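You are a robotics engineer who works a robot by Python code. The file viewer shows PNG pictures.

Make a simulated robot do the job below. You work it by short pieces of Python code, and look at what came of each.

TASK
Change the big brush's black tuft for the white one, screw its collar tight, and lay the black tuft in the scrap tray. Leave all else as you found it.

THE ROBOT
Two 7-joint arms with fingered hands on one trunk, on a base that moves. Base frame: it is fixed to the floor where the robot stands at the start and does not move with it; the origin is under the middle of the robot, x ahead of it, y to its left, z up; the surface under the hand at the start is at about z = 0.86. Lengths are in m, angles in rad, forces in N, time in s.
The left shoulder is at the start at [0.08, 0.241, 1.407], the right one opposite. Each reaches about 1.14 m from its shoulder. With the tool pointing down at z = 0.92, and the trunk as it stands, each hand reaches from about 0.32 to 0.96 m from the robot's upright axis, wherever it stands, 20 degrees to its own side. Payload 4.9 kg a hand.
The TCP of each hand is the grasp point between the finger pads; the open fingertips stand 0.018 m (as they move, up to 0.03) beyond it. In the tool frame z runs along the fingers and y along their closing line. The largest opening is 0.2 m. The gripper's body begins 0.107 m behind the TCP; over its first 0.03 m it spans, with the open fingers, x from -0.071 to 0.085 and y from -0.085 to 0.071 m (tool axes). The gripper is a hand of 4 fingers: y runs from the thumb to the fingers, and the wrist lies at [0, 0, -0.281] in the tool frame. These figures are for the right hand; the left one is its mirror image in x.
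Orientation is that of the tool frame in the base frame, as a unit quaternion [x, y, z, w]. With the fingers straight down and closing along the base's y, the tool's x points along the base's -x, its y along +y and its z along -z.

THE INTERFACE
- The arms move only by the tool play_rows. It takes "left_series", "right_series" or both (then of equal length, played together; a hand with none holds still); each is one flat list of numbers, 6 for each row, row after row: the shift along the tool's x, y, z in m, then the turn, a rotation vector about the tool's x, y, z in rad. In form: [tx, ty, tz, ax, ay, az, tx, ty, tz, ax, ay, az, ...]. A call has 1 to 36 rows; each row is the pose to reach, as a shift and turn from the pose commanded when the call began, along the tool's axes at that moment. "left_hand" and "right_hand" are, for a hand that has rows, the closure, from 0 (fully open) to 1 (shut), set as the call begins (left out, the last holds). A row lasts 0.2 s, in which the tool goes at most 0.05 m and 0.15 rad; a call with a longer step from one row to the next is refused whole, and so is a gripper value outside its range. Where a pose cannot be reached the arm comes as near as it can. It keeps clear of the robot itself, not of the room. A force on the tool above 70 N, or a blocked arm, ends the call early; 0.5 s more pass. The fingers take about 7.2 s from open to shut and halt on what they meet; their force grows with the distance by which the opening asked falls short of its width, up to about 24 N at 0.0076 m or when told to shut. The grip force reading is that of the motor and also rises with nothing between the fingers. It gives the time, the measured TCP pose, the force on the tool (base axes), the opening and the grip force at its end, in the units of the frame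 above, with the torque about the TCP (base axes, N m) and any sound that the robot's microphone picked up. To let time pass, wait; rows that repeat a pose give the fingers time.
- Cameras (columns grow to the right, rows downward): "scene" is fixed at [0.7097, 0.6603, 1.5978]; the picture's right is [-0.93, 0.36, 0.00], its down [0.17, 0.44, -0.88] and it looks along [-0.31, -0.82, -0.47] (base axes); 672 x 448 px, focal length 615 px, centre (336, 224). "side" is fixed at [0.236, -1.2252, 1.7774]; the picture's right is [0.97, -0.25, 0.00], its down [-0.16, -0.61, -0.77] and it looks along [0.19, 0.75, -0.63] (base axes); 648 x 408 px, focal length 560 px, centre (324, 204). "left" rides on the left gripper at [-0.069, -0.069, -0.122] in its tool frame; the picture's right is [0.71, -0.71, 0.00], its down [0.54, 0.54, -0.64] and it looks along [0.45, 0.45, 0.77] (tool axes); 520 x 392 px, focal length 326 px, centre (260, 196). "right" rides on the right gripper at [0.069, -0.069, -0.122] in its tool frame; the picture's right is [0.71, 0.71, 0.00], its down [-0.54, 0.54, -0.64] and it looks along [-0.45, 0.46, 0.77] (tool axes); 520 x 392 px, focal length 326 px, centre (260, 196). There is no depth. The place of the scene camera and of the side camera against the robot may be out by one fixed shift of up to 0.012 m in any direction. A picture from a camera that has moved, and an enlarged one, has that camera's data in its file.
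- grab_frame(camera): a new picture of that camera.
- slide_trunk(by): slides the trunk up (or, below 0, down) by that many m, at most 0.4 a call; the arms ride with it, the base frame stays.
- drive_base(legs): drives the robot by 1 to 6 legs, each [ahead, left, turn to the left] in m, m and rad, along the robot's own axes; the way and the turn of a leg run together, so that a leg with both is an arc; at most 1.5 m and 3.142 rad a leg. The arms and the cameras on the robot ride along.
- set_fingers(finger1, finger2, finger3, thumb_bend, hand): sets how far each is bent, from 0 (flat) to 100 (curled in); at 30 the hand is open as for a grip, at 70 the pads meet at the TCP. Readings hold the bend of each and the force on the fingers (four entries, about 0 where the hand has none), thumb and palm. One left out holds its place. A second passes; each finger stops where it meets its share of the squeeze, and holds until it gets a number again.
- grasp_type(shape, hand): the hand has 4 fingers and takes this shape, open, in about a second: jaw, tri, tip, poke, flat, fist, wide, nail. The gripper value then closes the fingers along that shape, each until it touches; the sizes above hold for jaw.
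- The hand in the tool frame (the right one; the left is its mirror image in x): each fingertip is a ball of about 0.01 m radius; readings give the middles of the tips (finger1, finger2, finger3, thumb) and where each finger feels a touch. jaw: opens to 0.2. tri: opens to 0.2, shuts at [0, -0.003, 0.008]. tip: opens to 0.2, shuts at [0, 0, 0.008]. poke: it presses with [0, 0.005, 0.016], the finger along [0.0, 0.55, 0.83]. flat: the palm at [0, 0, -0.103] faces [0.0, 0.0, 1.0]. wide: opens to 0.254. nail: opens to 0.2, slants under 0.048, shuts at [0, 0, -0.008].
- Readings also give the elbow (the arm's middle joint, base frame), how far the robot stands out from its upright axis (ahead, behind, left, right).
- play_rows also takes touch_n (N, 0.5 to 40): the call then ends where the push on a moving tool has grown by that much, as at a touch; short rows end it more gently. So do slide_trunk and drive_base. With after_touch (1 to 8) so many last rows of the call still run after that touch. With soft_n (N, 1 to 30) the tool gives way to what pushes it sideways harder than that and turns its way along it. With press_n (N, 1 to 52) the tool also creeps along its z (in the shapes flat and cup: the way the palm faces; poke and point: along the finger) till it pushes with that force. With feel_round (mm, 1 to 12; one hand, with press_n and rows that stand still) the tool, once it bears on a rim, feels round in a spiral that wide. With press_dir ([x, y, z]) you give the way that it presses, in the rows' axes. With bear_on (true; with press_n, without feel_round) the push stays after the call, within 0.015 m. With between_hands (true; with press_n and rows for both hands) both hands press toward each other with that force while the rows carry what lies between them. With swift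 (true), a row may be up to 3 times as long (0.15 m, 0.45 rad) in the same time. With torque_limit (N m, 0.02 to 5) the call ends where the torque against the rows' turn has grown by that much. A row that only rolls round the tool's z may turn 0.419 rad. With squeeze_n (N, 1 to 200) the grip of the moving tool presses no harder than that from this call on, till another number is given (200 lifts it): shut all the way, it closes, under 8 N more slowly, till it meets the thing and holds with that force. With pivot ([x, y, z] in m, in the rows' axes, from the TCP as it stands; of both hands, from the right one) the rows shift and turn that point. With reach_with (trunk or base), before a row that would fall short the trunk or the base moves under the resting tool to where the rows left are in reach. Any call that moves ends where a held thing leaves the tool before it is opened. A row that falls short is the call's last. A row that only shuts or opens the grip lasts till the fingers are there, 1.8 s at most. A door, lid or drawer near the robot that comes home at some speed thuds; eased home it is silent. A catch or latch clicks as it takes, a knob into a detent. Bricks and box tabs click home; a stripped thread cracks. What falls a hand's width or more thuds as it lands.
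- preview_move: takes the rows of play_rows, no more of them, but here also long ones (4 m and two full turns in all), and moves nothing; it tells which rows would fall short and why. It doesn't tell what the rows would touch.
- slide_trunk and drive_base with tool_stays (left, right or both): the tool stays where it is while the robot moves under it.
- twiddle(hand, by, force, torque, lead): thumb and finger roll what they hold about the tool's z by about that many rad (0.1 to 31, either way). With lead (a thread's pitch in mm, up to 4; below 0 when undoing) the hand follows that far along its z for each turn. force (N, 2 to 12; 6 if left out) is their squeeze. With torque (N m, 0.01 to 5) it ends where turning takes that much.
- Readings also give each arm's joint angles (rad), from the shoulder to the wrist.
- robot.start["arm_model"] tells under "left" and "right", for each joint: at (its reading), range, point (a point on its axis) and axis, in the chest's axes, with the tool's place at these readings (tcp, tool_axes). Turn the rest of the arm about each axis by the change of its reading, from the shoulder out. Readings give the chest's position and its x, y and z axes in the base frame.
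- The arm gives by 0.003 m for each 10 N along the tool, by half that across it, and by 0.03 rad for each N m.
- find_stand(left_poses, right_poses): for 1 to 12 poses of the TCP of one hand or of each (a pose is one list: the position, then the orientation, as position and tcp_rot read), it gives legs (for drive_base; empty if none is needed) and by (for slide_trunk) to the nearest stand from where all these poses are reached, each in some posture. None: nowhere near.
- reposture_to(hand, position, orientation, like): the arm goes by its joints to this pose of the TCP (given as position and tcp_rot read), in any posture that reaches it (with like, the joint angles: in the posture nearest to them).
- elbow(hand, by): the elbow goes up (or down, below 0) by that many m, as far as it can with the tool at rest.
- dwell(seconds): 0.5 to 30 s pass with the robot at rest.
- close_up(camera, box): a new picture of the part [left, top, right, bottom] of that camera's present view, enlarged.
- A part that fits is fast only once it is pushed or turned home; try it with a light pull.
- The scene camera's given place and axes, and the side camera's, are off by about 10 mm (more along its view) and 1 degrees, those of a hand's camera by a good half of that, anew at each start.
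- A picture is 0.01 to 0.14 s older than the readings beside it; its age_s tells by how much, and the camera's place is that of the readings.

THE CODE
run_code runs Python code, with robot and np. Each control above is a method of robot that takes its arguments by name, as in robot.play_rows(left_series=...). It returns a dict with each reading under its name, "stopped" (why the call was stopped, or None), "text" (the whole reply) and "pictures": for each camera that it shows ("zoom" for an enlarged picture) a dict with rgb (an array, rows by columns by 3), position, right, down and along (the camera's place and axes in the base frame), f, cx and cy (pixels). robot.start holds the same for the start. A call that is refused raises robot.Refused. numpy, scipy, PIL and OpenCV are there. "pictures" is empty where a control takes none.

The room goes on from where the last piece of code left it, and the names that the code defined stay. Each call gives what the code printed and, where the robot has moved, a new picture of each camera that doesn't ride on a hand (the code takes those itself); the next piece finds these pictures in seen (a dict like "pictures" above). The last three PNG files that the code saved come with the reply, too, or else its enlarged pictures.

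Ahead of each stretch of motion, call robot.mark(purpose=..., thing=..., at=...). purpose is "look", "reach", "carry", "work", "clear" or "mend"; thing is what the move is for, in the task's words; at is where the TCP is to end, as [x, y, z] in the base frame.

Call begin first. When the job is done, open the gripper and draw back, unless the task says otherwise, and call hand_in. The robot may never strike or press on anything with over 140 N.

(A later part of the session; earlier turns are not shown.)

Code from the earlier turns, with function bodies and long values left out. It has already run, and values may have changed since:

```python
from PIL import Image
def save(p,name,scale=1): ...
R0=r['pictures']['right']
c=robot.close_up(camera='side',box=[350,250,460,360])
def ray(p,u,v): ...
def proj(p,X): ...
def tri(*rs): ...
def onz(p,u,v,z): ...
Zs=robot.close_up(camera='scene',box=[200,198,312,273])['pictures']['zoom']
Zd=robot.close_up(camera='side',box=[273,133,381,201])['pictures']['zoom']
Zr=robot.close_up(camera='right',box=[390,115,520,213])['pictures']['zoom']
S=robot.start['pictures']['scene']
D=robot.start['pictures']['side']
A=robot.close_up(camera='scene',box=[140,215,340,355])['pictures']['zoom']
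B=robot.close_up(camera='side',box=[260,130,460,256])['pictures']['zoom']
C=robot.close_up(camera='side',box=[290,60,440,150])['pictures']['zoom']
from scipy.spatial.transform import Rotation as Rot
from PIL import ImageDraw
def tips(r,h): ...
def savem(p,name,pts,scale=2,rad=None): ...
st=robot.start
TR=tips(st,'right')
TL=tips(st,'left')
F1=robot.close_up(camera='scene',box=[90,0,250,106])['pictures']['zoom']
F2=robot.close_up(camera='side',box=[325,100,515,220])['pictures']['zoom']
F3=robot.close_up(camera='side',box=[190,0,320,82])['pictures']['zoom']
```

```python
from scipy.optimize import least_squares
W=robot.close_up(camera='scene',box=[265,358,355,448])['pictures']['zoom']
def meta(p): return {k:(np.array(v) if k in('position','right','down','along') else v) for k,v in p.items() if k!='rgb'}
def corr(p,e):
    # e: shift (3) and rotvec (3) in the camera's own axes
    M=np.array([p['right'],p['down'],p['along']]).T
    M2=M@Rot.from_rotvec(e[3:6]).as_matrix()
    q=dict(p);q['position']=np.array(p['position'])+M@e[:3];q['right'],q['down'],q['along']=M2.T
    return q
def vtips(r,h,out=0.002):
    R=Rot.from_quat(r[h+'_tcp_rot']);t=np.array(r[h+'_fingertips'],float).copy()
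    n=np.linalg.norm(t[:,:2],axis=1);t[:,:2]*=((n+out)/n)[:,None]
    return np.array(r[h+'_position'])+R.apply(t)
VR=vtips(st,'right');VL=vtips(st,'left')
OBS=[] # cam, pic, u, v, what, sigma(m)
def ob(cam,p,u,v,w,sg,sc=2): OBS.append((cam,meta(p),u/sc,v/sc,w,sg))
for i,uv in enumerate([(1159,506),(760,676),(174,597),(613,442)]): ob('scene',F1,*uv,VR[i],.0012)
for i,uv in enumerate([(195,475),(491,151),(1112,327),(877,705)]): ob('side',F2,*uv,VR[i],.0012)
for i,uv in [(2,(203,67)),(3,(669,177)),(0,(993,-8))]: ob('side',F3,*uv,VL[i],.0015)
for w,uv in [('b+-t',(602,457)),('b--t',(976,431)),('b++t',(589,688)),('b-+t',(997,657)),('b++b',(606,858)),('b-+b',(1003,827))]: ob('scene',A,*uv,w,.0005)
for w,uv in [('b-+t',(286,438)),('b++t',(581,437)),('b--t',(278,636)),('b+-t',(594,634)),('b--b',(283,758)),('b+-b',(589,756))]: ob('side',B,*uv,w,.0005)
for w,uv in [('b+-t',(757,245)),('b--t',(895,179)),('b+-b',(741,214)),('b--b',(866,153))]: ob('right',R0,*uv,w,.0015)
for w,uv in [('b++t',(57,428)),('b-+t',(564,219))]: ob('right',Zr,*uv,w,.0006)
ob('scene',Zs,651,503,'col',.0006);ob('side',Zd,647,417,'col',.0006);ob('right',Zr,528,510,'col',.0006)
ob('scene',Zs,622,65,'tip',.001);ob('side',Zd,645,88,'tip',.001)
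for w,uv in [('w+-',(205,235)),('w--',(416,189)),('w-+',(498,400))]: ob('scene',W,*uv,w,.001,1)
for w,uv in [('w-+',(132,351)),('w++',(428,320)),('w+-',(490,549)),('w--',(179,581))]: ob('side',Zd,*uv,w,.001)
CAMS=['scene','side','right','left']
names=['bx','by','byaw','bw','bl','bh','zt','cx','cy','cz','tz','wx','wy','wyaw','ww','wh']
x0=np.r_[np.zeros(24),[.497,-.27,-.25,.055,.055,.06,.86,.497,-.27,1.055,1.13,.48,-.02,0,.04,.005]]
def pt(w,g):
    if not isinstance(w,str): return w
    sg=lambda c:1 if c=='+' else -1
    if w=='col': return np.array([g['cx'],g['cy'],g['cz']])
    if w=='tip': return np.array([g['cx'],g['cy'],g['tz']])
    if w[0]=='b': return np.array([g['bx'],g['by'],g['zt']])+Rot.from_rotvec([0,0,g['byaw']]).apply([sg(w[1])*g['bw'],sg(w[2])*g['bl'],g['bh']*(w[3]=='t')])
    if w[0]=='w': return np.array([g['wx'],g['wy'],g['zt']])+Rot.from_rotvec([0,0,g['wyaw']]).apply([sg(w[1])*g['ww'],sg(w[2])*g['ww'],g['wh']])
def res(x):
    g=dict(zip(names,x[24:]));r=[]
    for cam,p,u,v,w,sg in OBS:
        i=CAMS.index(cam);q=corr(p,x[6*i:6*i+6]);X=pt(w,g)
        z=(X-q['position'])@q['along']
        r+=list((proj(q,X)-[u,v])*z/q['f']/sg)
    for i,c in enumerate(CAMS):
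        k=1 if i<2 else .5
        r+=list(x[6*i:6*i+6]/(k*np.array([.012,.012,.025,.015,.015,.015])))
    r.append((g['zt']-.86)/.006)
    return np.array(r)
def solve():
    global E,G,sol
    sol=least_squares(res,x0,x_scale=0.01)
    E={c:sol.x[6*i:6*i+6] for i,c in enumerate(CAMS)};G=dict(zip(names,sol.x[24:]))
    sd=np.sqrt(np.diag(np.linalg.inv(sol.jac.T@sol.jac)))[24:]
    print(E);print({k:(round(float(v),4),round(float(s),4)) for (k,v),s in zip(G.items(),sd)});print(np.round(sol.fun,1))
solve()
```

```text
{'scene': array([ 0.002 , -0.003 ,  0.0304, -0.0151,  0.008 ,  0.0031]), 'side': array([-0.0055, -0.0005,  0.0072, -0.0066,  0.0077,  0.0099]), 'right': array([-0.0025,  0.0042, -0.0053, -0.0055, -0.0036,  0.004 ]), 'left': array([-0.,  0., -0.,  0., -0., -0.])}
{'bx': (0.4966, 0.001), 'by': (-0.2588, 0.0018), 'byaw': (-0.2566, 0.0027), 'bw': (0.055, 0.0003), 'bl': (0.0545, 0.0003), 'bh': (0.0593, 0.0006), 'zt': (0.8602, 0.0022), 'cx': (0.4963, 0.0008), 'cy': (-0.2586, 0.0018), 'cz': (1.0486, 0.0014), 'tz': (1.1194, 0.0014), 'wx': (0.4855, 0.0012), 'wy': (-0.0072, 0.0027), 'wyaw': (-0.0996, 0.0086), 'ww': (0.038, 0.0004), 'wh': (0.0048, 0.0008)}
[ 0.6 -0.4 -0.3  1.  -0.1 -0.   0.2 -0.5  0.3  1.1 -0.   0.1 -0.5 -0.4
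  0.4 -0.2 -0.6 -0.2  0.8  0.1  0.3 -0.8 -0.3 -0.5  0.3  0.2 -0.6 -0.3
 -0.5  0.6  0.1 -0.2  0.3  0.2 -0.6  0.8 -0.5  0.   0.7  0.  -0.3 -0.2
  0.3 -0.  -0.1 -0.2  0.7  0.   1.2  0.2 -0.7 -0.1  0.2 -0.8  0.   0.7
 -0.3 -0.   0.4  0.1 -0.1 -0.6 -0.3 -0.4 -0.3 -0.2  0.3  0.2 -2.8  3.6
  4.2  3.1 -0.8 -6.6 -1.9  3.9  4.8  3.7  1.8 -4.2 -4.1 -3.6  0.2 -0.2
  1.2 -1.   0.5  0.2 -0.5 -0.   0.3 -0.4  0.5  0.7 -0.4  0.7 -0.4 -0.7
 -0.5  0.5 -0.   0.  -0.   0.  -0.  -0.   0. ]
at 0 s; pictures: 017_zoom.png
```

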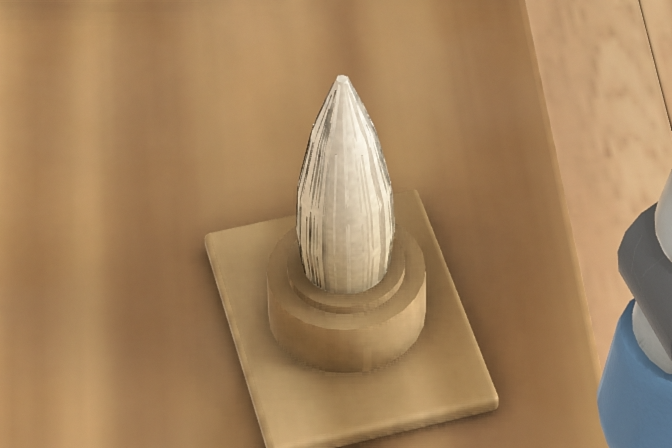

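```python
names.append('wl');x0=np.r_[x0,.045]
_pt=pt
def pt(w,g):
    if isinstance(w,str) and w[0]=='w':
        sg=lambda c:1 if c=='+' else -1
        return np.array([g['wx'],g['wy'],g['zt']])+Rot.from_rotvec([0,0,g['wyaw']]).apply([sg(w[1])*g['ww'],sg(w[2])*g['wl'],g['wh']])
    return _pt(w,g)
solve()
cs=lambda p:corr(p,E['scene']);cd=lambda p:corr(p,E['side']);cr=lambda p:corr(p,E['right']);cl=lambda p:corr(p,E['left'])
def scale_at(q,X): return ((np.array(X)-q['position'])@q['along'])/q['f']
COL=np.array([G['cx'],G['cy'],G['cz']])
ks=scale_at(cs(Zs),COL)/2;kd=scale_at(cd(Zd),COL)/2
print('collar dia',331*ks,258*kd,'hole',216*ks,167*kd,'tuft',210*ks,162*kd,'cup',311*ks,243*kd)
def zon(q,u,v,xy):
    o,d=ray(q,u,v);t=((np.array(xy)-o[:2])@d[:2])/(d[:2]@d[:2]);return o+t*d
print('collar h',(693-585)*ks/np.cos(0.52),(568-489)*kd/np.cos(.63))
Wxy=np.array([G['wx'],G['wy']])
print('white tip',zon(cs(W),342,77,Wxy),'flange top',zon(cs(W),346,261,Wxy),'cup top',zon(cs(W),347,272,Wxy))
kw=scale_at(cs(W),[*Wxy,.89]);print('white dia',99*kw,'flange',118*kw,'cup',159*kw)
print('tray',[onz(cs(A),u/2,v/2,.895) for u,v in [(197,104),(513,85),(500,324),(141,347)]])
print('tray side',[onz(cd(c['pictures']['zoom']),u,v,.895) for u,v in [(204,84),(394,83),(440,308),(224,310)]])
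print('table',[onz(cs(S),u,v,.86) for u,v in [(138,162),(307,155),(24,446),(360,430)]],[onz(cd(D),u,v,.86) for u,v in [(526,406),(247,406),(432,105)]])
def circ(c,r,n=48): return [np.array(c)+r*np.array([np.cos(a),np.sin(a),0]) for a in np.linspace(0,2*np.pi,n,endpoint=False)]
savem(cs(Zs),'a.png',circ(COL,.0242)+circ(COL-[0,0,.018],.0242))
W2=robot.close_up(camera='side',box=[273,140,327,186])['pictures']['zoom'];save(W2,'b.png',2)
W3=robot.close_up(camera='scene',box=[290,400,336,440])['pictures']['zoom'];save(W3,'c.png',2)
```

```text
{'scene': array([ 0.0003,  0.0048,  0.0267, -0.0102,  0.0099,  0.0058]), 'side': array([-0.0041,  0.0013,  0.0102, -0.0046,  0.0069,  0.0089]), 'right': array([-0.002 ,  0.0042, -0.0036, -0.0071, -0.0036,  0.0053]), 'left': array([ 0.,  0., -0., -0., -0.,  0.])}
{'bx': (0.4977, 0.001), 'by': (-0.2565, 0.0019), 'byaw': (-0.2575, 0.0027), 'bw': (0.055, 0.0003), 'bl': (0.0548, 0.0003), 'bh': (0.0591, 0.0006), 'zt': (0.8594, 0.0022), 'cx': (0.4972, 0.0008), 'cy': (-0.2562, 0.0018), 'cz': (1.0474, 0.0014), 'tz': (1.1181, 0.0014), 'wx': (0.4865, 0.0012), 'wy': (-0.0026, 0.0027), 'wyaw': (-0.0893, 0.0079), 'ww': (0.0348, 0.0004), 'wh': (0.0035, 0.0008), 'wl': (0.0449, 0.0006)}
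[ 0.1 -0.4 -0.2  0.4  0.3 -0.1  0.   0.  -0.2  0.8 -0.2 -0.1 -0.3 -0.5
  0.4 -0.3 -0.6  0.   0.8  0.3  0.5 -0.5 -0.4 -0.  -0.   0.3 -0.4 -0.3
 -0.4  0.2  0.4 -0.1  0.5 -0.2 -0.3  0.4 -0.1  0.   0.5 -0.1 -0.3  0.1
  0.1 -0.1 -0.1  0.1  0.7 -0.   1.2  0.2 -0.7 -0.1  0.2 -0.9  0.1  0.8
 -0.4  0.1  0.4  0.1 -0.1 -0.7 -0.3 -0.5 -0.3 -0.1  0.3  0.2 -0.1 -0.1
  0.1  0.1  0.  -0.  -0.  -0.1  0.   0.  -0.2 -0.1  0.2  0.2  0.   0.4
  1.1 -0.7  0.7  0.4 -0.3  0.1  0.4 -0.3  0.5  0.6 -0.3  0.7 -0.3 -0.9
 -0.5  0.7  0.   0.  -0.  -0.  -0.   0.  -0.1]
collar dia 0.04743665153636744 0.04711833693962658 hole 0.030955639673279054 0.030499078561696272 tuft 0.030095760793465747 0.029585932496974828 cup 0.04457038860365641 0.04437889874546224
collar h 0.01783530509476495 0.01785546614958215
white tip [ 0.4861 -0.0025  0.9591] flange top [ 0.4863 -0.0026  0.8855] cup top [ 0.4861 -0.0025  0.8809]
white dia 0.02995109921530383 flange 0.03569928997379648 cup 0.04810328055791221
tray [array([ 0.6144, -0.6249,  0.895 ]), array([ 0.5079, -0.5974,  0.895 ]), array([ 0.5445, -0.4432,  0.895 ]), array([ 0.6534, -0.4719,  0.895 ])]
tray side [array([ 0.5465, -0.4463,  0.895 ]), array([ 0.652 , -0.4742,  0.895 ]), array([ 0.6127, -0.6277,  0.895 ]), array([ 0.5048, -0.5998,  0.895 ])]
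table [array([ 0.6271, -1.1438,  0.86  ]), array([ 0.1435, -1.0098,  0.86  ]), array([ 0.8945, -0.1161,  0.86  ]), array([0.4244, 0.0377, 0.86  ])] [array([ 0.7164, -0.7923,  0.86  ]), array([ 0.2393, -0.6631,  0.86  ]), array([0.9836, 0.2349, 0.86  ])]
at 0 s; pictures: a.png, b.png, c.png
```

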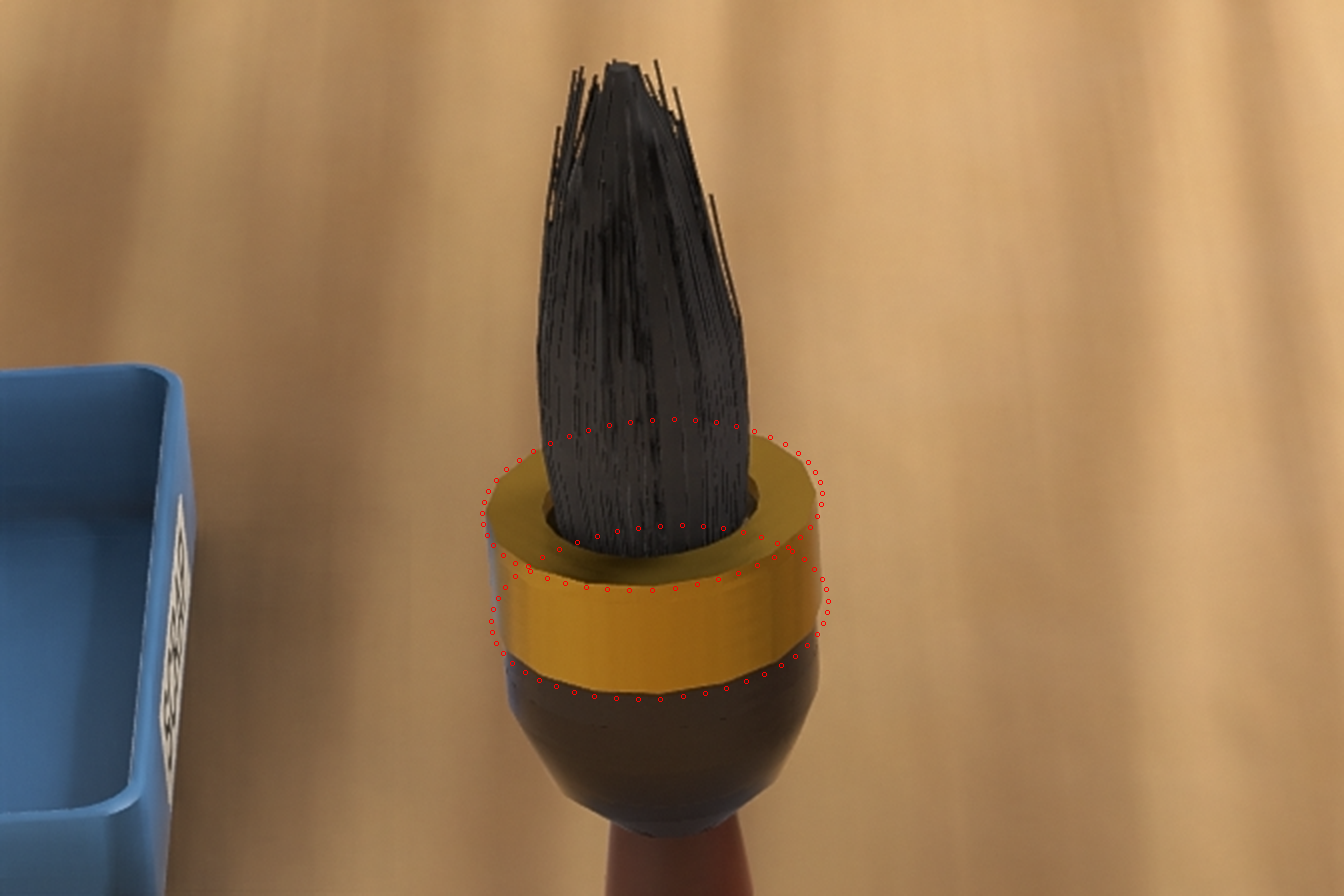

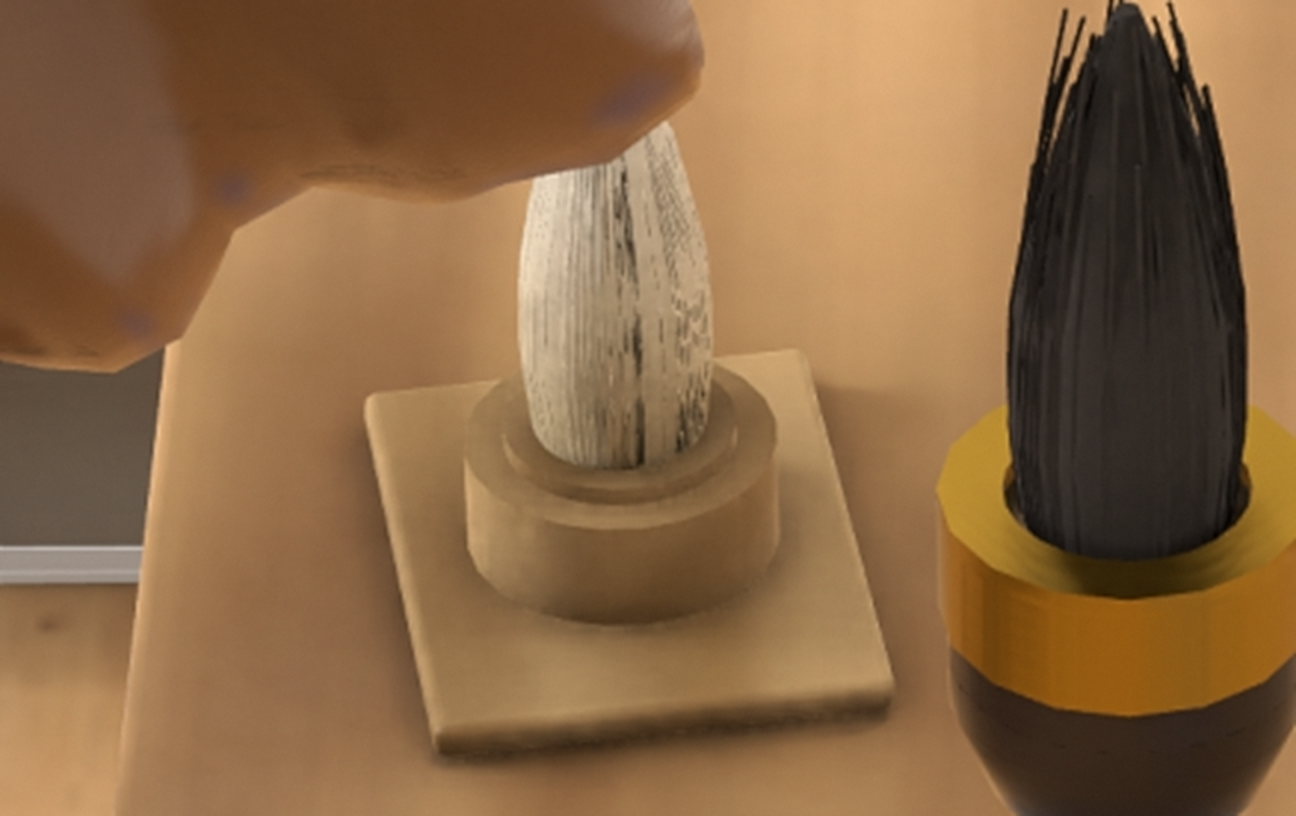

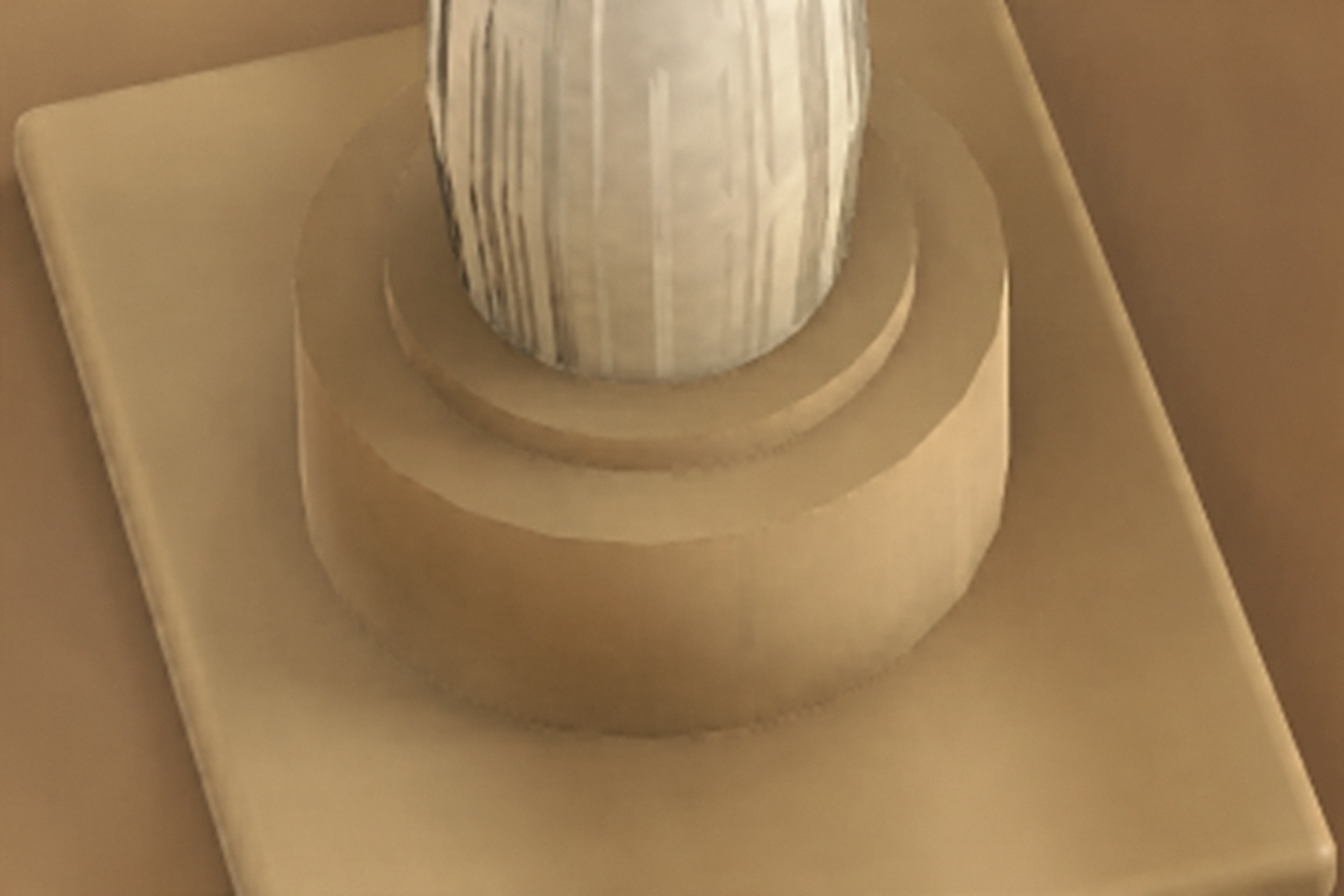

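```python
AM=st['arm_model']
def fk(h,q,r=None):
    r=r or st;m=AM[h];P=np.array(m['point'],float);Ax=np.array(m['axis'],float);t=np.array(m['tcp'],float);T=np.array(m['tool_axes'],float)
    for i in range(7):
        R=Rot.from_rotvec(Ax[i]/np.linalg.norm(Ax[i])*(q[i]-m['at'][i]))
        o=P[i].copy()
        if i<6: P[i+1:]=R.apply(P[i+1:]-o)+o;Ax[i+1:]=R.apply(Ax[i+1:])
        t=R.apply(t-o)+o;T=R.apply(T)
    C=np.array(r['chest axes']);c0=np.array(r['chest position'])
    return c0+P@C,c0+t@C,T@C
def down(yaw): return Rot.from_rotvec([0,0,yaw])*Rot.from_quat([0,1,0,0])
def rows_from(p0,R0_,poses):
    out=[]
    for p,R in poses: out+=list(R0_.inv().apply(np.array(p)-p0))+list((R0_.inv()*R).as_rotvec())
    return [float(v) for v in out]
pl=np.array(st['left_position']);Rl=Rot.from_quat(st['left_tcp_rot'])
pr=np.array(st['right_position']);Rr=Rot.from_quat(st['right_tcp_rot'])
for yaw in (0,-1.5,-2.6):
    tgt=np.array([.497,-.256,1.16])
    poses=[(pl+(tgt-pl)*s,down(yaw*s)) for s in np.linspace(0,1,21)[1:]]+[((.497,-.256,1.046),down(yaw))]
    v=robot.preview_move(left_series=rows_from(pl,Rl,poses));print(yaw,v['text'],'\n',[k for k in v])
for yaw in (0,-1.5):
    tgt=np.array([.497,-.256,1.16])
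    poses=[(pr+(tgt-pr)*s,down(yaw*s)) for s in np.linspace(0,1,21)[1:]]+[((.497,-.256,1.046),down(yaw))]
    v=robot.preview_move(right_series=rows_from(pr,Rr,poses));print(yaw,v['text'])
```

```text
0 left hand would fall short: row 8, 12, 13, 14, 15, 16, 17, 18, 19, 20 (row 8: the arm would meet the other arm; short by 0.028 m and 0.0 rad; another posture of the arm reaches the last pose; with reach_with the robot looks for a place from which the rows are in reach)
left fingertips at the last pose, as now bent (base frame): [[0.606, -0.255, 1.041], [0.496, -0.145, 1.04], [0.386, -0.255, 1.04], [0.496, -0.365, 1.041]] 
 ['stopped', 'text', 'left hand would fall short', 'left fingertips at the last pose, as now bent (base frame)', 'pictures']
-1.5 left hand would fall short: row 8, 12, 13, 14, 15, 16, 17, 18, 19, 20 (row 8: the arm would meet the other arm; short by 0.028 m and 0.07 rad; another posture of the arm reaches the last pose; with reach_with the robot looks for a place from which the rows are in reach)
left fingertips at the last pose, as now bent (base frame): [[0.504, -0.364, 1.041], [0.606, -0.247, 1.041], [0.488, -0.145, 1.04], [0.386, -0.262, 1.04]] 
 ['stopped', 'text', 'left hand would fall short', 'left fingertips at the last pose, as now bent (base frame)', 'pictures']
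-2.6 left hand would fall short: row 8, 12, 13, 14, 15, 16, 17, 18, 19, 20 (row 8: the arm would meet the other arm; short by 0.018 m and 0.087 rad; another posture of the arm reaches the last pose; with reach_with the robot looks for a place from which the rows are in reach)
left fingertips at the last pose, as now bent (base frame): [[0.402, -0.311, 1.04], [0.553, -0.349, 1.041], [0.59, -0.198, 1.041], [0.439, -0.16, 1.04]] 
 ['stopped', 'text', 'left hand would fall short', 'left fingertips at the last pose, as now bent (base frame)', 'pictures']
0 every row is in reach
right fingertips at the last pose, as now bent (base frame): [[0.387, -0.254, 1.038], [0.496, -0.145, 1.038], [0.605, -0.254, 1.038], [0.496, -0.364, 1.038]]
-1.5 every row is in reach
right fingertips at the last pose, as now bent (base frame): [[0.488, -0.145, 1.038], [0.605, -0.246, 1.038], [0.504, -0.363, 1.038], [0.386, -0.262, 1.038]]
at 0 s; pictures: scene, side
```

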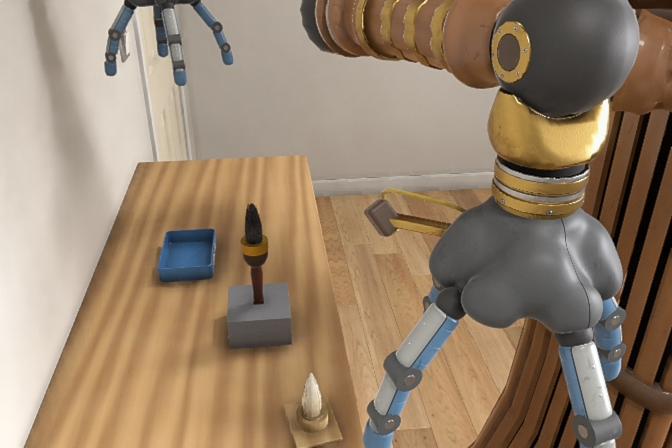

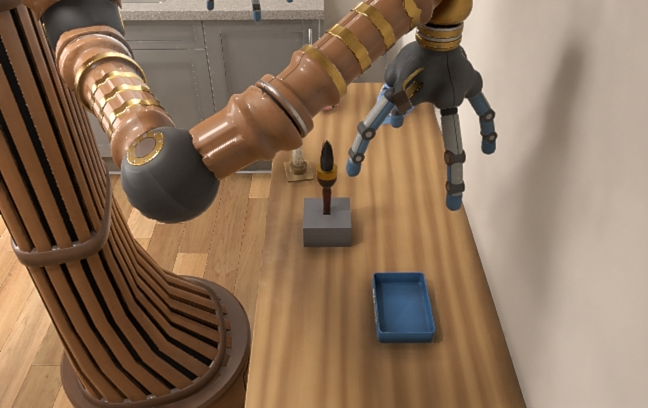

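```python
def ik(h,p,R,like,r=None,w=0.01):
    lo,hi=np.array(AM[h]['range']).T
    def f(q):
        P,t,T=fk(h,q,r)
        return np.r_[(t-p)*10,(Rot.from_matrix(T.T)*R.inv()).as_rotvec()*3,w*(q-like)]
    s=least_squares(f,np.clip(like,lo+.01,hi-.01),bounds=(lo,hi));return s.x,np.linalg.norm(s.fun[:6])
q0=np.array(st['left_joint angles'])
print(fk('left',q0)[1],fk('right',st['right_joint angles'])[1])
for z in (1.2,1.045):
  for yaw in (-3,-2,-1,0,1,2):
    q,e=ik('left',np.array([.497,-.256,z]),down(yaw),np.array([0,1.6,-1.3,1.4,1.6,-1.6,0]));print(z,yaw,q,round(e,4),fk('left',q)[0][3])
```

```text
[0.4351 0.3426 1.2168] [ 0.5564 -0.5739  1.2876]
1.2 -3 [-0.1003  1.5954 -1.4355  1.6247  1.6027 -1.7045  0.2995] 0.0 [0.5204 0.1543 1.4245]
1.2 -2 [-0.0988  1.6075 -1.4479  1.6246  1.6142 -1.6914  1.299 ] 0.0001 [0.5203 0.155  1.4294]
1.2 -1 [-0.096   1.6327 -1.4738  1.6245  1.6379 -1.6641  2.2974] 0.0001 [0.5199 0.1561 1.4396]
1.2 0 [-0.2349  2.1642 -2.1309  1.5775  2.2775 -1.1191  3.002 ] 0.1491 [0.4442 0.1167 1.6398]
1.2 1 [-0.102   1.5827 -1.4225  1.6247  1.5907 -1.7182 -1.9834] 0.0001 [0.5204 0.1536 1.4194]
1.2 2 [-0.1014  1.5869 -1.4267  1.6247  1.5946 -1.7137 -0.9834] 0.0 [0.5204 0.1539 1.421 ]
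1.045 -3 [-0.0916  1.4066 -1.5832  1.6207  1.406  -1.5666  0.2844] 0.0 [0.5153 0.1584 1.3343]
1.045 -2 [-0.0928  1.3463 -1.5211  1.6206  1.3485 -1.6303  1.2719] 0.0001 [0.5105 0.1583 1.3104]
1.045 -1 [-0.1069  1.2271 -1.3935  1.6206  1.2302 -1.7543  2.2357] 0.0001 [0.4965 0.1542 1.2641]
1.045 0 [-0.2206  0.9366 -1.0144  1.6005  0.8793 -2.0071  3.002 ] 0.178 [0.4362 0.1239 1.1605]
1.045 1 [-0.0946  1.4716 -1.6497  1.6207  1.4673 -1.4973 -1.9894] 0.0001 [0.5186 0.1568 1.3604]
1.045 2 [-0.0931  1.4502 -1.6278  1.6208  1.4472 -1.5202 -0.992 ] 0.0 [0.5177 0.1575 1.3518]
at 0 s; pictures: none, as the robot has not moved
```

```python
def show(r,h):
    print('t',r['clock'],'stopped',r['stopped'])
    R=Rot.from_quat(r[h+'_tcp_rot']);rv=(R*down(0).inv())
    print(' pos',r[h+'_position'],'yaw/tilt',rv.as_euler('zyx'),'F',r[h+'_wrist_force'],'T',r[h+'_ft_torque'],'w',r[h+'_grip_width'],'gf',r[h+'_finger_force'])
    print(' ff',r[h+'_finger forces'],'tips',r[h+'_fingertips'],'q',r[h+'_joint angles'])
    for k in r:
        if k not in st and k!='pictures': print('  ',k,':',r[k])
q,e=ik('left',np.array([.497,-.256,1.18]),down(0.25),np.array([-.1,1.55,-1.4,1.62,1.55,-1.7,-2.7]));print(q,e)
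robot.mark(purpose='reach',thing='collar',at=[0.497,-0.256,1.045])
try:
    r=robot.reposture_to(hand='left',position=[.497,-.256,1.18],orientation=[float(v) for v in down(0.25).as_quat()],like=[float(v) for v in q])
    print(r['text'])
except robot.Refused as ex: print('refused',ex)
```

```text
[-0.1014  1.5426 -1.4255  1.6314  1.551  -1.7175 -2.7332] 1.3464642290598658e-06
refused it found no way there; nothing moved
at 0 s; pictures: scene, side
```

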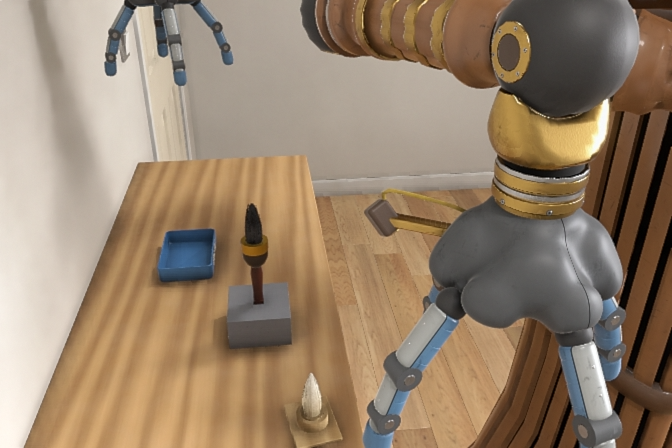

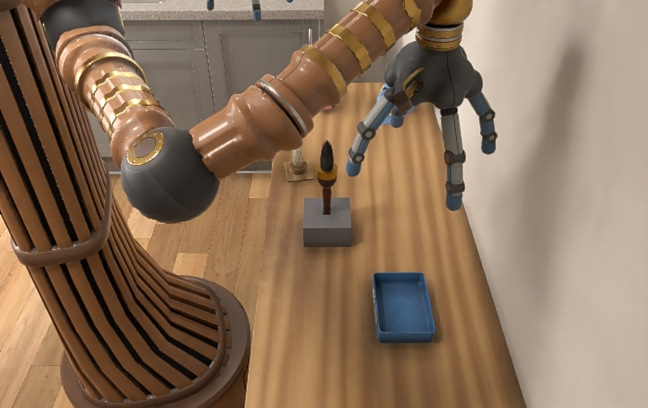

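```python
def pathdev(h,qa,qb,n=15,verbose=False):
    pa=fk(h,qa)[1];pb=fk(h,qb)[1];dev=0;low=9
    for s in np.linspace(0,1,n):
        P,t,T=fk(h,qa+(qb-qa)*s);u=np.clip((t-pa)@(pb-pa)/((pb-pa)@(pb-pa)),0,1)
        dev=max(dev,np.linalg.norm(t-pa-u*(pb-pa)));low=min(low,t[2])
        if verbose: print(round(s,2),'tcp',t,'z',T[2],'elbow',P[3])
    return dev,min(pa[2],pb[2])-low
qF,_=ik('left',np.array([.497,-.256,1.18]),down(0.25),np.array([-.1,1.2,-1.1,1.62,1.2,-1.95,-2.7]));print(qF,pathdev('left',q0,qF))
from scipy.optimize import minimize
lo,hi=np.array(AM['left']['range']).T
def cost(qm):
    c=0;pa=fk('left',q0)[1];pb=fk('left',qF)[1];prev=pa;r_=[]
    for qa,qb in((q0,qm),(qm,qF)):
        for s in np.linspace(0,1,7)[1:]:
            P,t,T=fk('left',qa+(qb-qa)*s);r_+=list((t-prev)*3);prev=t
            r_.append(.25*(1+T[2][2]));r_.append(5*max(0,1.19-t[2]));r_.append(3*max(0,.26-P[3][0]))
    return np.r_[r_,.02*(qm-q0),.02*(qm-qF)]
s=least_squares(cost,np.array([-.3,.6,0,1.9,0,-1.9,-1.4]),bounds=(lo+.06,hi-.06));qM=s.x;print(qM)
print(pathdev('left',q0,qM,9,True));print(pathdev('left',qM,qF,9,True))
```

```text
[-0.1804  1.2815 -1.1332  1.6315  1.2795 -2.0071 -2.7804] (np.float64(0.6510928868157407), np.float64(4.440892098500626e-16))
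[-1.0773  0.602   0.2784  1.8443 -1.6155 -1.9471 -1.4024]
0.0 tcp [0.4351 0.3426 1.2168] z [ 0.0024 -0.002  -1.    ] elbow [ 0.4039 -0.0681  1.4517]
0.12 tcp [0.4739 0.3543 1.249 ] z [ 0.0346  0.1617 -0.9863] elbow [ 0.3952 -0.0799  1.3986]
0.25 tcp [0.5126 0.347  1.2815] z [ 0.074   0.3154 -0.9461] elbow [ 0.3817 -0.0868  1.3453]
0.38 tcp [0.549  0.3204 1.309 ] z [ 0.122   0.4531 -0.8831] elbow [ 0.3637 -0.0886  1.2924]
0.5 tcp [0.5801 0.2762 1.3263] z [ 0.179   0.5703 -0.8017] elbow [ 0.3417 -0.0846  1.2408]
0.62 tcp [0.6027 0.2181 1.3294] z [ 0.2445  0.6636 -0.7071] elbow [ 0.3162 -0.0746  1.1912]
0.75 tcp [0.6138 0.1513 1.3153] z [ 0.3172  0.7311 -0.6042] elbow [ 0.2879 -0.0583  1.1443]
0.88 tcp [0.6109 0.0823 1.283 ] z [ 0.3955  0.7719 -0.4977] elbow [ 0.2574 -0.0357  1.1009]
1.0 tcp [0.5926 0.0177 1.2333] z [ 0.4776  0.7863 -0.3921] elbow [ 0.2253 -0.0067  1.0619]
(np.float64(0.14516547906815536), np.float64(0.0))
0.0 tcp [0.5926 0.0177 1.2333] z [ 0.4776  0.7863 -0.3921] elbow [ 0.2253 -0.0067  1.0619]
0.12 tcp [ 0.6411 -0.0725  1.2456] z [ 0.6629  0.53   -0.5289] elbow [ 0.2628 -0.0171  1.0883]
0.25 tcp [ 0.6638 -0.1663  1.2702] z [ 0.7622  0.2455 -0.599 ] elbow [ 0.3021 -0.0194  1.1162]
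0.38 tcp [ 0.6599 -0.2506  1.2936] z [ 0.7687 -0.015  -0.6395] elbow [ 0.3416 -0.0136  1.1454]
0.5 tcp [ 0.6351 -0.3146  1.3028] z [ 0.6942 -0.2095 -0.6887] elbow [0.3801 0.0003 1.1752]
0.62 tcp [ 0.5989 -0.3499  1.2907] z [ 0.5623 -0.3086 -0.7673] elbow [0.4162 0.0217 1.2055]
0.75 tcp [ 0.5606 -0.3513  1.259 ] z [ 0.3962 -0.2983 -0.8684] elbow [0.4488 0.0502 1.2361]
0.88 tcp [ 0.5262 -0.3183  1.2174] z [ 0.2087 -0.1849 -0.9604] elbow [0.477  0.085  1.2666]
1.0 tcp [ 0.497 -0.256  1.18 ] z [ 0. -0. -1.] elbow [0.4997 0.1252 1.2971]
(np.float64(0.1934690428681348), np.float64(0.0))
at 0 s; pictures: none, as the robot has not moved
```

```python
tgt=np.array([.497,-.256,1.18])
def leanpath(lean,bulge,yaw,diry=0,n=30,pw=1.5):
    poses=[]
    for s in np.linspace(0,1,n+1)[1:]:
        b=np.sin(np.pi*s)
        p=pl+(tgt-pl)*s**pw+np.array([bulge*b,0,0])
        ax=np.array([np.sin(diry),-np.cos(diry),0])
        poses.append((p,Rot.from_rotvec(ax*lean*b)*down(yaw*s)))
    return poses
for lean,bulge,diry in [(0.6,.15,0),(0.9,.2,0),(0.9,.2,-.8),(0.9,.2,.8),(1.2,.2,-.5)]:
    for yaw in (0.25,-1.5):
        v=robot.preview_move(left_series=rows_from(pl,Rl,leanpath(lean,bulge,yaw,diry)));print(lean,bulge,diry,yaw,v['text'].split('\n')[0][:260])
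```

```text
0.6 0.15 0 0.25 left hand would fall short: row 15, 30 (row 15: the arm would meet the other arm; short by 0.009 m and 0.0 rad; another posture of the arm reaches the last pose; with reach_with the robot looks for a place from which the rows are in reach)
0.6 0.15 0 -1.5 left hand would fall short: row 30 (row 30: the arm would meet the other arm; short by 0.03 m and 0.07 rad; another posture of the arm reaches the last pose; with reach_with the robot looks for a place from which the rows are in reach)
0.9 0.2 0 0.25 left hand would fall short: row 15, 30 (row 15: the arm would meet the other arm; short by 0.017 m and 0.0 rad; another posture of the arm reaches the last pose; with reach_with the robot looks for a place from which the rows are in reach)
0.9 0.2 0 -1.5 left hand would fall short: row 30 (row 30: the arm would meet the other arm; short by 0.022 m and 0.07 rad; another posture of the arm reaches the last pose; with reach_with the robot looks for a place from which the rows are in reach)
0.9 0.2 -0.8 0.25 left hand would fall short: row 22, 30 (row 22: the arm would meet the robot's body; short by 0.01 m and 0.017 rad; another posture of the arm reaches the last pose; with reach_with the robot looks for a place from which the rows are in reach)
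0.9 0.2 -0.8 -1.5 left hand would fall short: row 22, 30 (row 22: the arm would meet the robot's body; short by 0.01 m and 0.035 rad; another posture of the arm reaches the last pose; with reach_with the robot looks for a place from which the rows are in reach)
0.9 0.2 0.8 0.25 left hand would fall short: row 30 (row 30: the arm would meet the other arm; short by 0.03 m and 0.087 rad; another posture of the arm reaches the last pose; with reach_with the robot looks for a place from which the rows are in reach)
0.9 0.2 0.8 -1.5 left hand would fall short: row 30 (row 30: the arm would meet the other arm; short by 0.033 m and 0.105 rad; another posture of the arm reaches the last pose; with reach_with the robot looks for a place from which the rows are in reach)
1.2 0.2 -0.5 0.25 left hand would fall short: row 20, 21, 22, 23, 24, 25, 26, 27, 28, 29, 30 (row 20: the arm would meet the robot's body; short by 0.008 m and 0.017 rad; another posture of the arm reaches the last pose; with reach_with the robot looks for a place from which th
1.2 0.2 -0.5 -1.5 left hand would fall short: row 20, 21, 22, 23, 24, 25, 26, 27, 28, 29, 30 (row 20: the arm would meet the robot's body; short by 0.008 m and 0.017 rad; another posture of the arm reaches the last pose; with reach_with the robot looks for a place from which th
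at 0 s; pictures: scene, side
```

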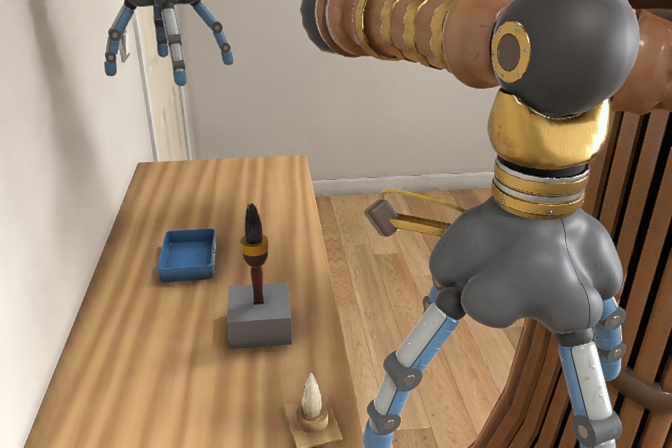

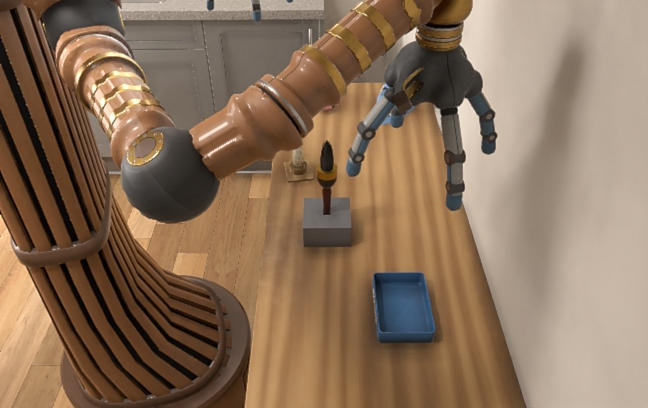

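```python
pF=np.array([.52,-.14,1.20])
qF,e=ik('left',pF,down(0.55),np.array([0.1,1.4,-1.3,1.8,1.4,-1.85,-2.5]));print(qF,e)
def cost(qm):
    pa=fk('left',q0)[1];prev=pa;r_=[]
    for qa,qb in((q0,qm),(qm,qF)):
        for s in np.linspace(0,1,7)[1:]:
            P,t,T=fk('left',qa+(qb-qa)*s);r_+=list((t-prev)*3);prev=t
            r_.append(.6*(1+T[2][2]));r_.append(5*max(0,1.19-t[2]));r_.append(6*max(0,.33-np.hypot(*P[3][:2])))
    return np.r_[r_,.03*(qm-q0),.03*(qm-qF)]
s=least_squares(cost,np.array([-.3,.6,0,1.9,0,-1.9,-1.4]),bounds=(lo+.08,hi-.08));qM=s.x;print(qM)
print(pathdev('left',q0,qM,9,True));print(pathdev('left',qM,qF,9,True))
```

```text
[ 0.1188  1.41   -1.2667  1.8448  1.4921 -1.9048 -2.4744] 3.964855351694767e-06
[-0.7631  0.7057  0.2634  1.7678 -1.0598 -1.9271 -1.2422]
0.0 tcp [0.4351 0.3426 1.2168] z [ 0.0024 -0.002  -1.    ] elbow [ 0.4039 -0.0681  1.4517]
0.12 tcp [0.4935 0.3677 1.254 ] z [ 0.1058  0.155  -0.9823] elbow [ 0.4075 -0.0673  1.4045]
0.25 tcp [0.5502 0.3717 1.2928] z [ 0.201   0.2893 -0.9359] elbow [ 0.4073 -0.0633  1.3569]
0.38 tcp [0.6041 0.3533 1.3253] z [ 0.2874  0.3928 -0.8736] elbow [ 0.4031 -0.0561  1.3095]
0.5 tcp [0.6531 0.3142 1.3438] z [ 0.3631  0.4632 -0.8085] elbow [ 0.3947 -0.0457  1.2628]
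0.62 tcp [0.6941 0.2585 1.3418] z [ 0.425   0.5036 -0.7522] elbow [ 0.3821 -0.0322  1.2173]
0.75 tcp [0.7235 0.1927 1.3154] z [ 0.4693  0.5215 -0.7127] elbow [ 0.3653 -0.0156  1.1734]
0.88 tcp [0.7372 0.1243 1.2637] z [ 0.4923  0.5271 -0.6927] elbow [0.3441 0.0039 1.132 ]
1.0 tcp [0.7317 0.0611 1.1888] z [ 0.4917  0.531  -0.6901] elbow [0.3188 0.0261 1.0935]
(np.float64(0.18979693796936692), np.float64(2.220446049250313e-16))
0.0 tcp [0.7317 0.0611 1.1888] z [ 0.4917  0.531  -0.6901] elbow [0.3188 0.0261 1.0935]
0.12 tcp [ 0.7666 -0.0261  1.2522] z [ 0.6642  0.2692 -0.6974] elbow [0.3579 0.0309 1.1238]
0.25 tcp [ 0.7718 -0.1094  1.3164] z [ 0.7512  0.0139 -0.66  ] elbow [0.3952 0.0439 1.1553]
0.38 tcp [ 0.7495 -0.1817  1.3631] z [ 0.7489 -0.2031 -0.6308] elbow [0.4296 0.0645 1.1875]
0.5 tcp [ 0.7079 -0.2353  1.3792] z [ 0.6734 -0.3532 -0.6495] elbow [0.46   0.092  1.2201]
0.62 tcp [ 0.6581 -0.2624  1.3607] z [ 0.5486 -0.4117 -0.7278] elbow [0.4854 0.1255 1.2526]
0.75 tcp [ 0.6087 -0.2559  1.3141] z [ 0.3934 -0.3638 -0.8444] elbow [0.505  0.1643 1.2848]
0.88 tcp [ 0.5633 -0.2135  1.2544] z [ 0.2127 -0.2151 -0.9532] elbow [0.5183 0.2072 1.3168]
1.0 tcp [ 0.52 -0.14  1.2 ] z [ 0. -0. -1.] elbow [0.5247 0.2532 1.3486]
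(np.float64(0.2691858008764017), np.float64(0.0))
at 0 s; pictures: none, as the robot has not moved
```

```python
def rod(a,th):
    K=np.array([[0,-a[2],a[1]],[a[2],0,-a[0]],[-a[1],a[0],0]])
    return np.eye(3)+np.sin(th)[:,None,None]*K+(1-np.cos(th))[:,None,None]*(K@K)
def fkv(h,Q,r=None):
    r=r or st;m=AM[h];P=np.array(m['point']);Ax=np.array(m['axis']);n=len(Q)
    R=np.tile(np.eye(3),(n,1,1));t=np.zeros((n,3));el=None
    for i in range(7):
        if i==3: el=R@P[3]+t
        Ri=rod(Ax[i]/np.linalg.norm(Ax[i]),Q[:,i]-m['at'][i]);ti=P[i]-Ri@P[i]
        t=t+np.einsum('nij,nj->ni',R,ti);R=R@Ri
    C=np.array(r['chest axes']);c0=np.array(r['chest position'])
    return c0+(R@np.array(m['tcp'])+t)@C,(R@np.array(m['tool_axes'][2]))@C,c0+el@C
def leg(qa,qb,n=13):
    t,z,el=fkv('left',qa+np.linspace(0,1,n)[:,None]*(qb-qa));d=t[-1]-t[0]
    u=np.clip((t-t[0])@d/(d@d),0,1);return t,z,el,np.linalg.norm(t-t[0]-u[:,None]*d,axis=1)
def cost2(x):
    qm=np.r_[x[:6],-1.3];qf=np.r_[x[6:],-2.5];r_=[]
    for qa,qb in((q0,qm),(qm,qf)):
        t,z,el,dv=leg(qa,qb)
        r_+=[np.diff(t,axis=0).ravel()*4,.15*(1+z[:,2]),8*np.maximum(0,1.19-t[:,2]),8*np.maximum(0,.31-np.hypot(el[:,0],el[:,1])),10*np.maximum(0,dv-.13),8*np.maximum(0,t[:,0]-.72),8*np.maximum(0,-.24-t[:,1])]
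    r_+=[3*(t[-1]-tgt),1.*z[-1,:2],[3*max(0,qf[2]+.75)]]
    return np.concatenate(r_)
rng=np.random.default_rng(0);best=[]
for k in range(12):
    xi=np.clip(np.r_[[-.3,.6,0,1.9,0,-1.9],qF[:6]]+rng.normal(0,.35,12),np.tile(lo[:6]+.09,2),np.tile(hi[:6]-.09,2))
    s=least_squares(cost2,xi,bounds=(np.tile(lo[:6]+.08,2),np.tile(hi[:6]-.08,2)),max_nfev=80);best.append((s.cost,s.x))
best.sort(key=lambda a:a[0]);print([round(b[0],3) for b in best])
x=best[0][1];qM=np.r_[x[:6],-1.3];qF2=np.r_[x[6:],-2.5];print(qM,qF2)
print(pathdev('left',q0,qM,9,True));print(pathdev('left',qM,qF2,9,True))
```

```text
[np.float64(0.501), np.float64(0.501), np.float64(0.501), np.float64(0.501), np.float64(0.501), np.float64(0.501), np.float64(0.501), np.float64(0.501), np.float64(0.501), np.float64(0.501), np.float64(0.501), np.float64(0.501)]
[-0.7962  0.6303  0.3616  2.2265 -1.0335 -1.9271 -1.3   ] [-0.1269  0.9104 -0.7273  1.8117  0.8112 -1.9271 -2.5   ]
0.0 tcp [0.4351 0.3426 1.2168] z [ 0.0024 -0.002  -1.    ] elbow [ 0.4039 -0.0681  1.4517]
0.12 tcp [0.4713 0.368  1.243 ] z [ 0.1012  0.1458 -0.9842] elbow [ 0.4064 -0.0685  1.3998]
0.25 tcp [0.5081 0.3796 1.2727] z [ 0.197   0.2788 -0.94  ] elbow [ 0.4043 -0.0648  1.3476]
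0.38 tcp [0.5448 0.3753 1.3009] z [ 0.2901  0.3859 -0.8758] elbow [ 0.3978 -0.057   1.296 ]
0.5 tcp [0.5803 0.3543 1.3226] z [ 0.38    0.46   -0.8026] elbow [ 0.3866 -0.0452  1.2456]
0.62 tcp [0.6126 0.318  1.3328] z [ 0.4641  0.4983 -0.7324] elbow [ 0.3708 -0.0295  1.197 ]
0.75 tcp [0.6389 0.2691 1.3274] z [ 0.5383  0.5028 -0.6764] elbow [ 0.3504 -0.01    1.1509]
0.88 tcp [0.6558 0.2118 1.3038] z [ 0.597   0.4793 -0.6433] elbow [0.3256 0.013  1.1082]
1.0 tcp [0.6598 0.151  1.2614] z [ 0.6342  0.4369 -0.638 ] elbow [0.2965 0.0393 1.0695]
(np.float64(0.13642076855194551), np.float64(0.0))
0.0 tcp [0.6598 0.151  1.2614] z [ 0.6342  0.4369 -0.638 ] elbow [0.2965 0.0393 1.0695]
0.12 tcp [0.6977 0.0762 1.2829] z [ 0.7426  0.2513 -0.6208] elbow [0.3187 0.0456 1.081 ]
0.25 tcp [0.7179 0.0005 1.3001] z [ 0.7919  0.062  -0.6075] elbow [0.3405 0.0547 1.0925]
0.38 tcp [ 0.7217 -0.0715  1.3085] z [ 0.7838 -0.1148 -0.6103] elbow [0.3615 0.0667 1.104 ]
0.5 tcp [ 0.7114 -0.135   1.3052] z [ 0.7245 -0.2643 -0.6367] elbow [0.3814 0.0814 1.1153]
0.62 tcp [ 0.6903 -0.186   1.2889] z [ 0.6224 -0.3738 -0.6877] elbow [0.4    0.0988 1.1264]
0.75 tcp [ 0.6617 -0.2211  1.2608] z [ 0.487  -0.4349 -0.7575] elbow [0.417  0.1187 1.1372]
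0.88 tcp [ 0.6287 -0.2385  1.224 ] z [ 0.3266 -0.4447 -0.8341] elbow [0.4322 0.1409 1.1478]
1.0 tcp [ 0.5936 -0.2377  1.1829] z [ 0.1485 -0.4067 -0.9014] elbow [0.4454 0.1655 1.158 ]
(np.float64(0.13803766951610713), np.float64(-2.220446049250313e-16))
at 0 s; pictures: none, as the robot has not moved
```

```python
def poseof(h,q,r=None):
    P,t,T=fk(h,q,r);return t,Rot.from_matrix(T.T)
pM,RM=poseof('left',qM);p2,R2=poseof('left',qF2)
p2=p2+[0,0.02,0.03];q2,e=ik('left',p2,R2,qF2+[0.05,.15,-.15,0,.15,0,0]);print(q2,e,pathdev('left',qM,q2),(R2*down(0).inv()).as_euler('zyx'))
fl=lambda a:[float(v) for v in a]
robot.mark(purpose='reach',thing='collar',at=[0.497,-0.256,1.045])
try:
    r=robot.reposture_to(hand='left',position=fl(pM),orientation=fl(RM.as_quat()),like=fl(qM));show(r,'left');print(r['left_elbow'])
    if r['stopped'] is None:
        r=robot.reposture_to(hand='left',position=fl(p2),orientation=fl(R2.as_quat()),like=fl(q2));show(r,'left');print(r['left_elbow'])
except robot.Refused as ex: print('refused',ex)
```

```text
[-0.0278  1.008  -0.823   1.8427  0.9514 -1.9015 -2.4173] 4.756254595727361e-06 (np.float64(0.15626420975160019), np.float64(-4.440892098500626e-16)) [ 0.8864 -0.149  -0.4239]
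refused it found no way there; nothing moved
at 0 s; pictures: scene, side
```

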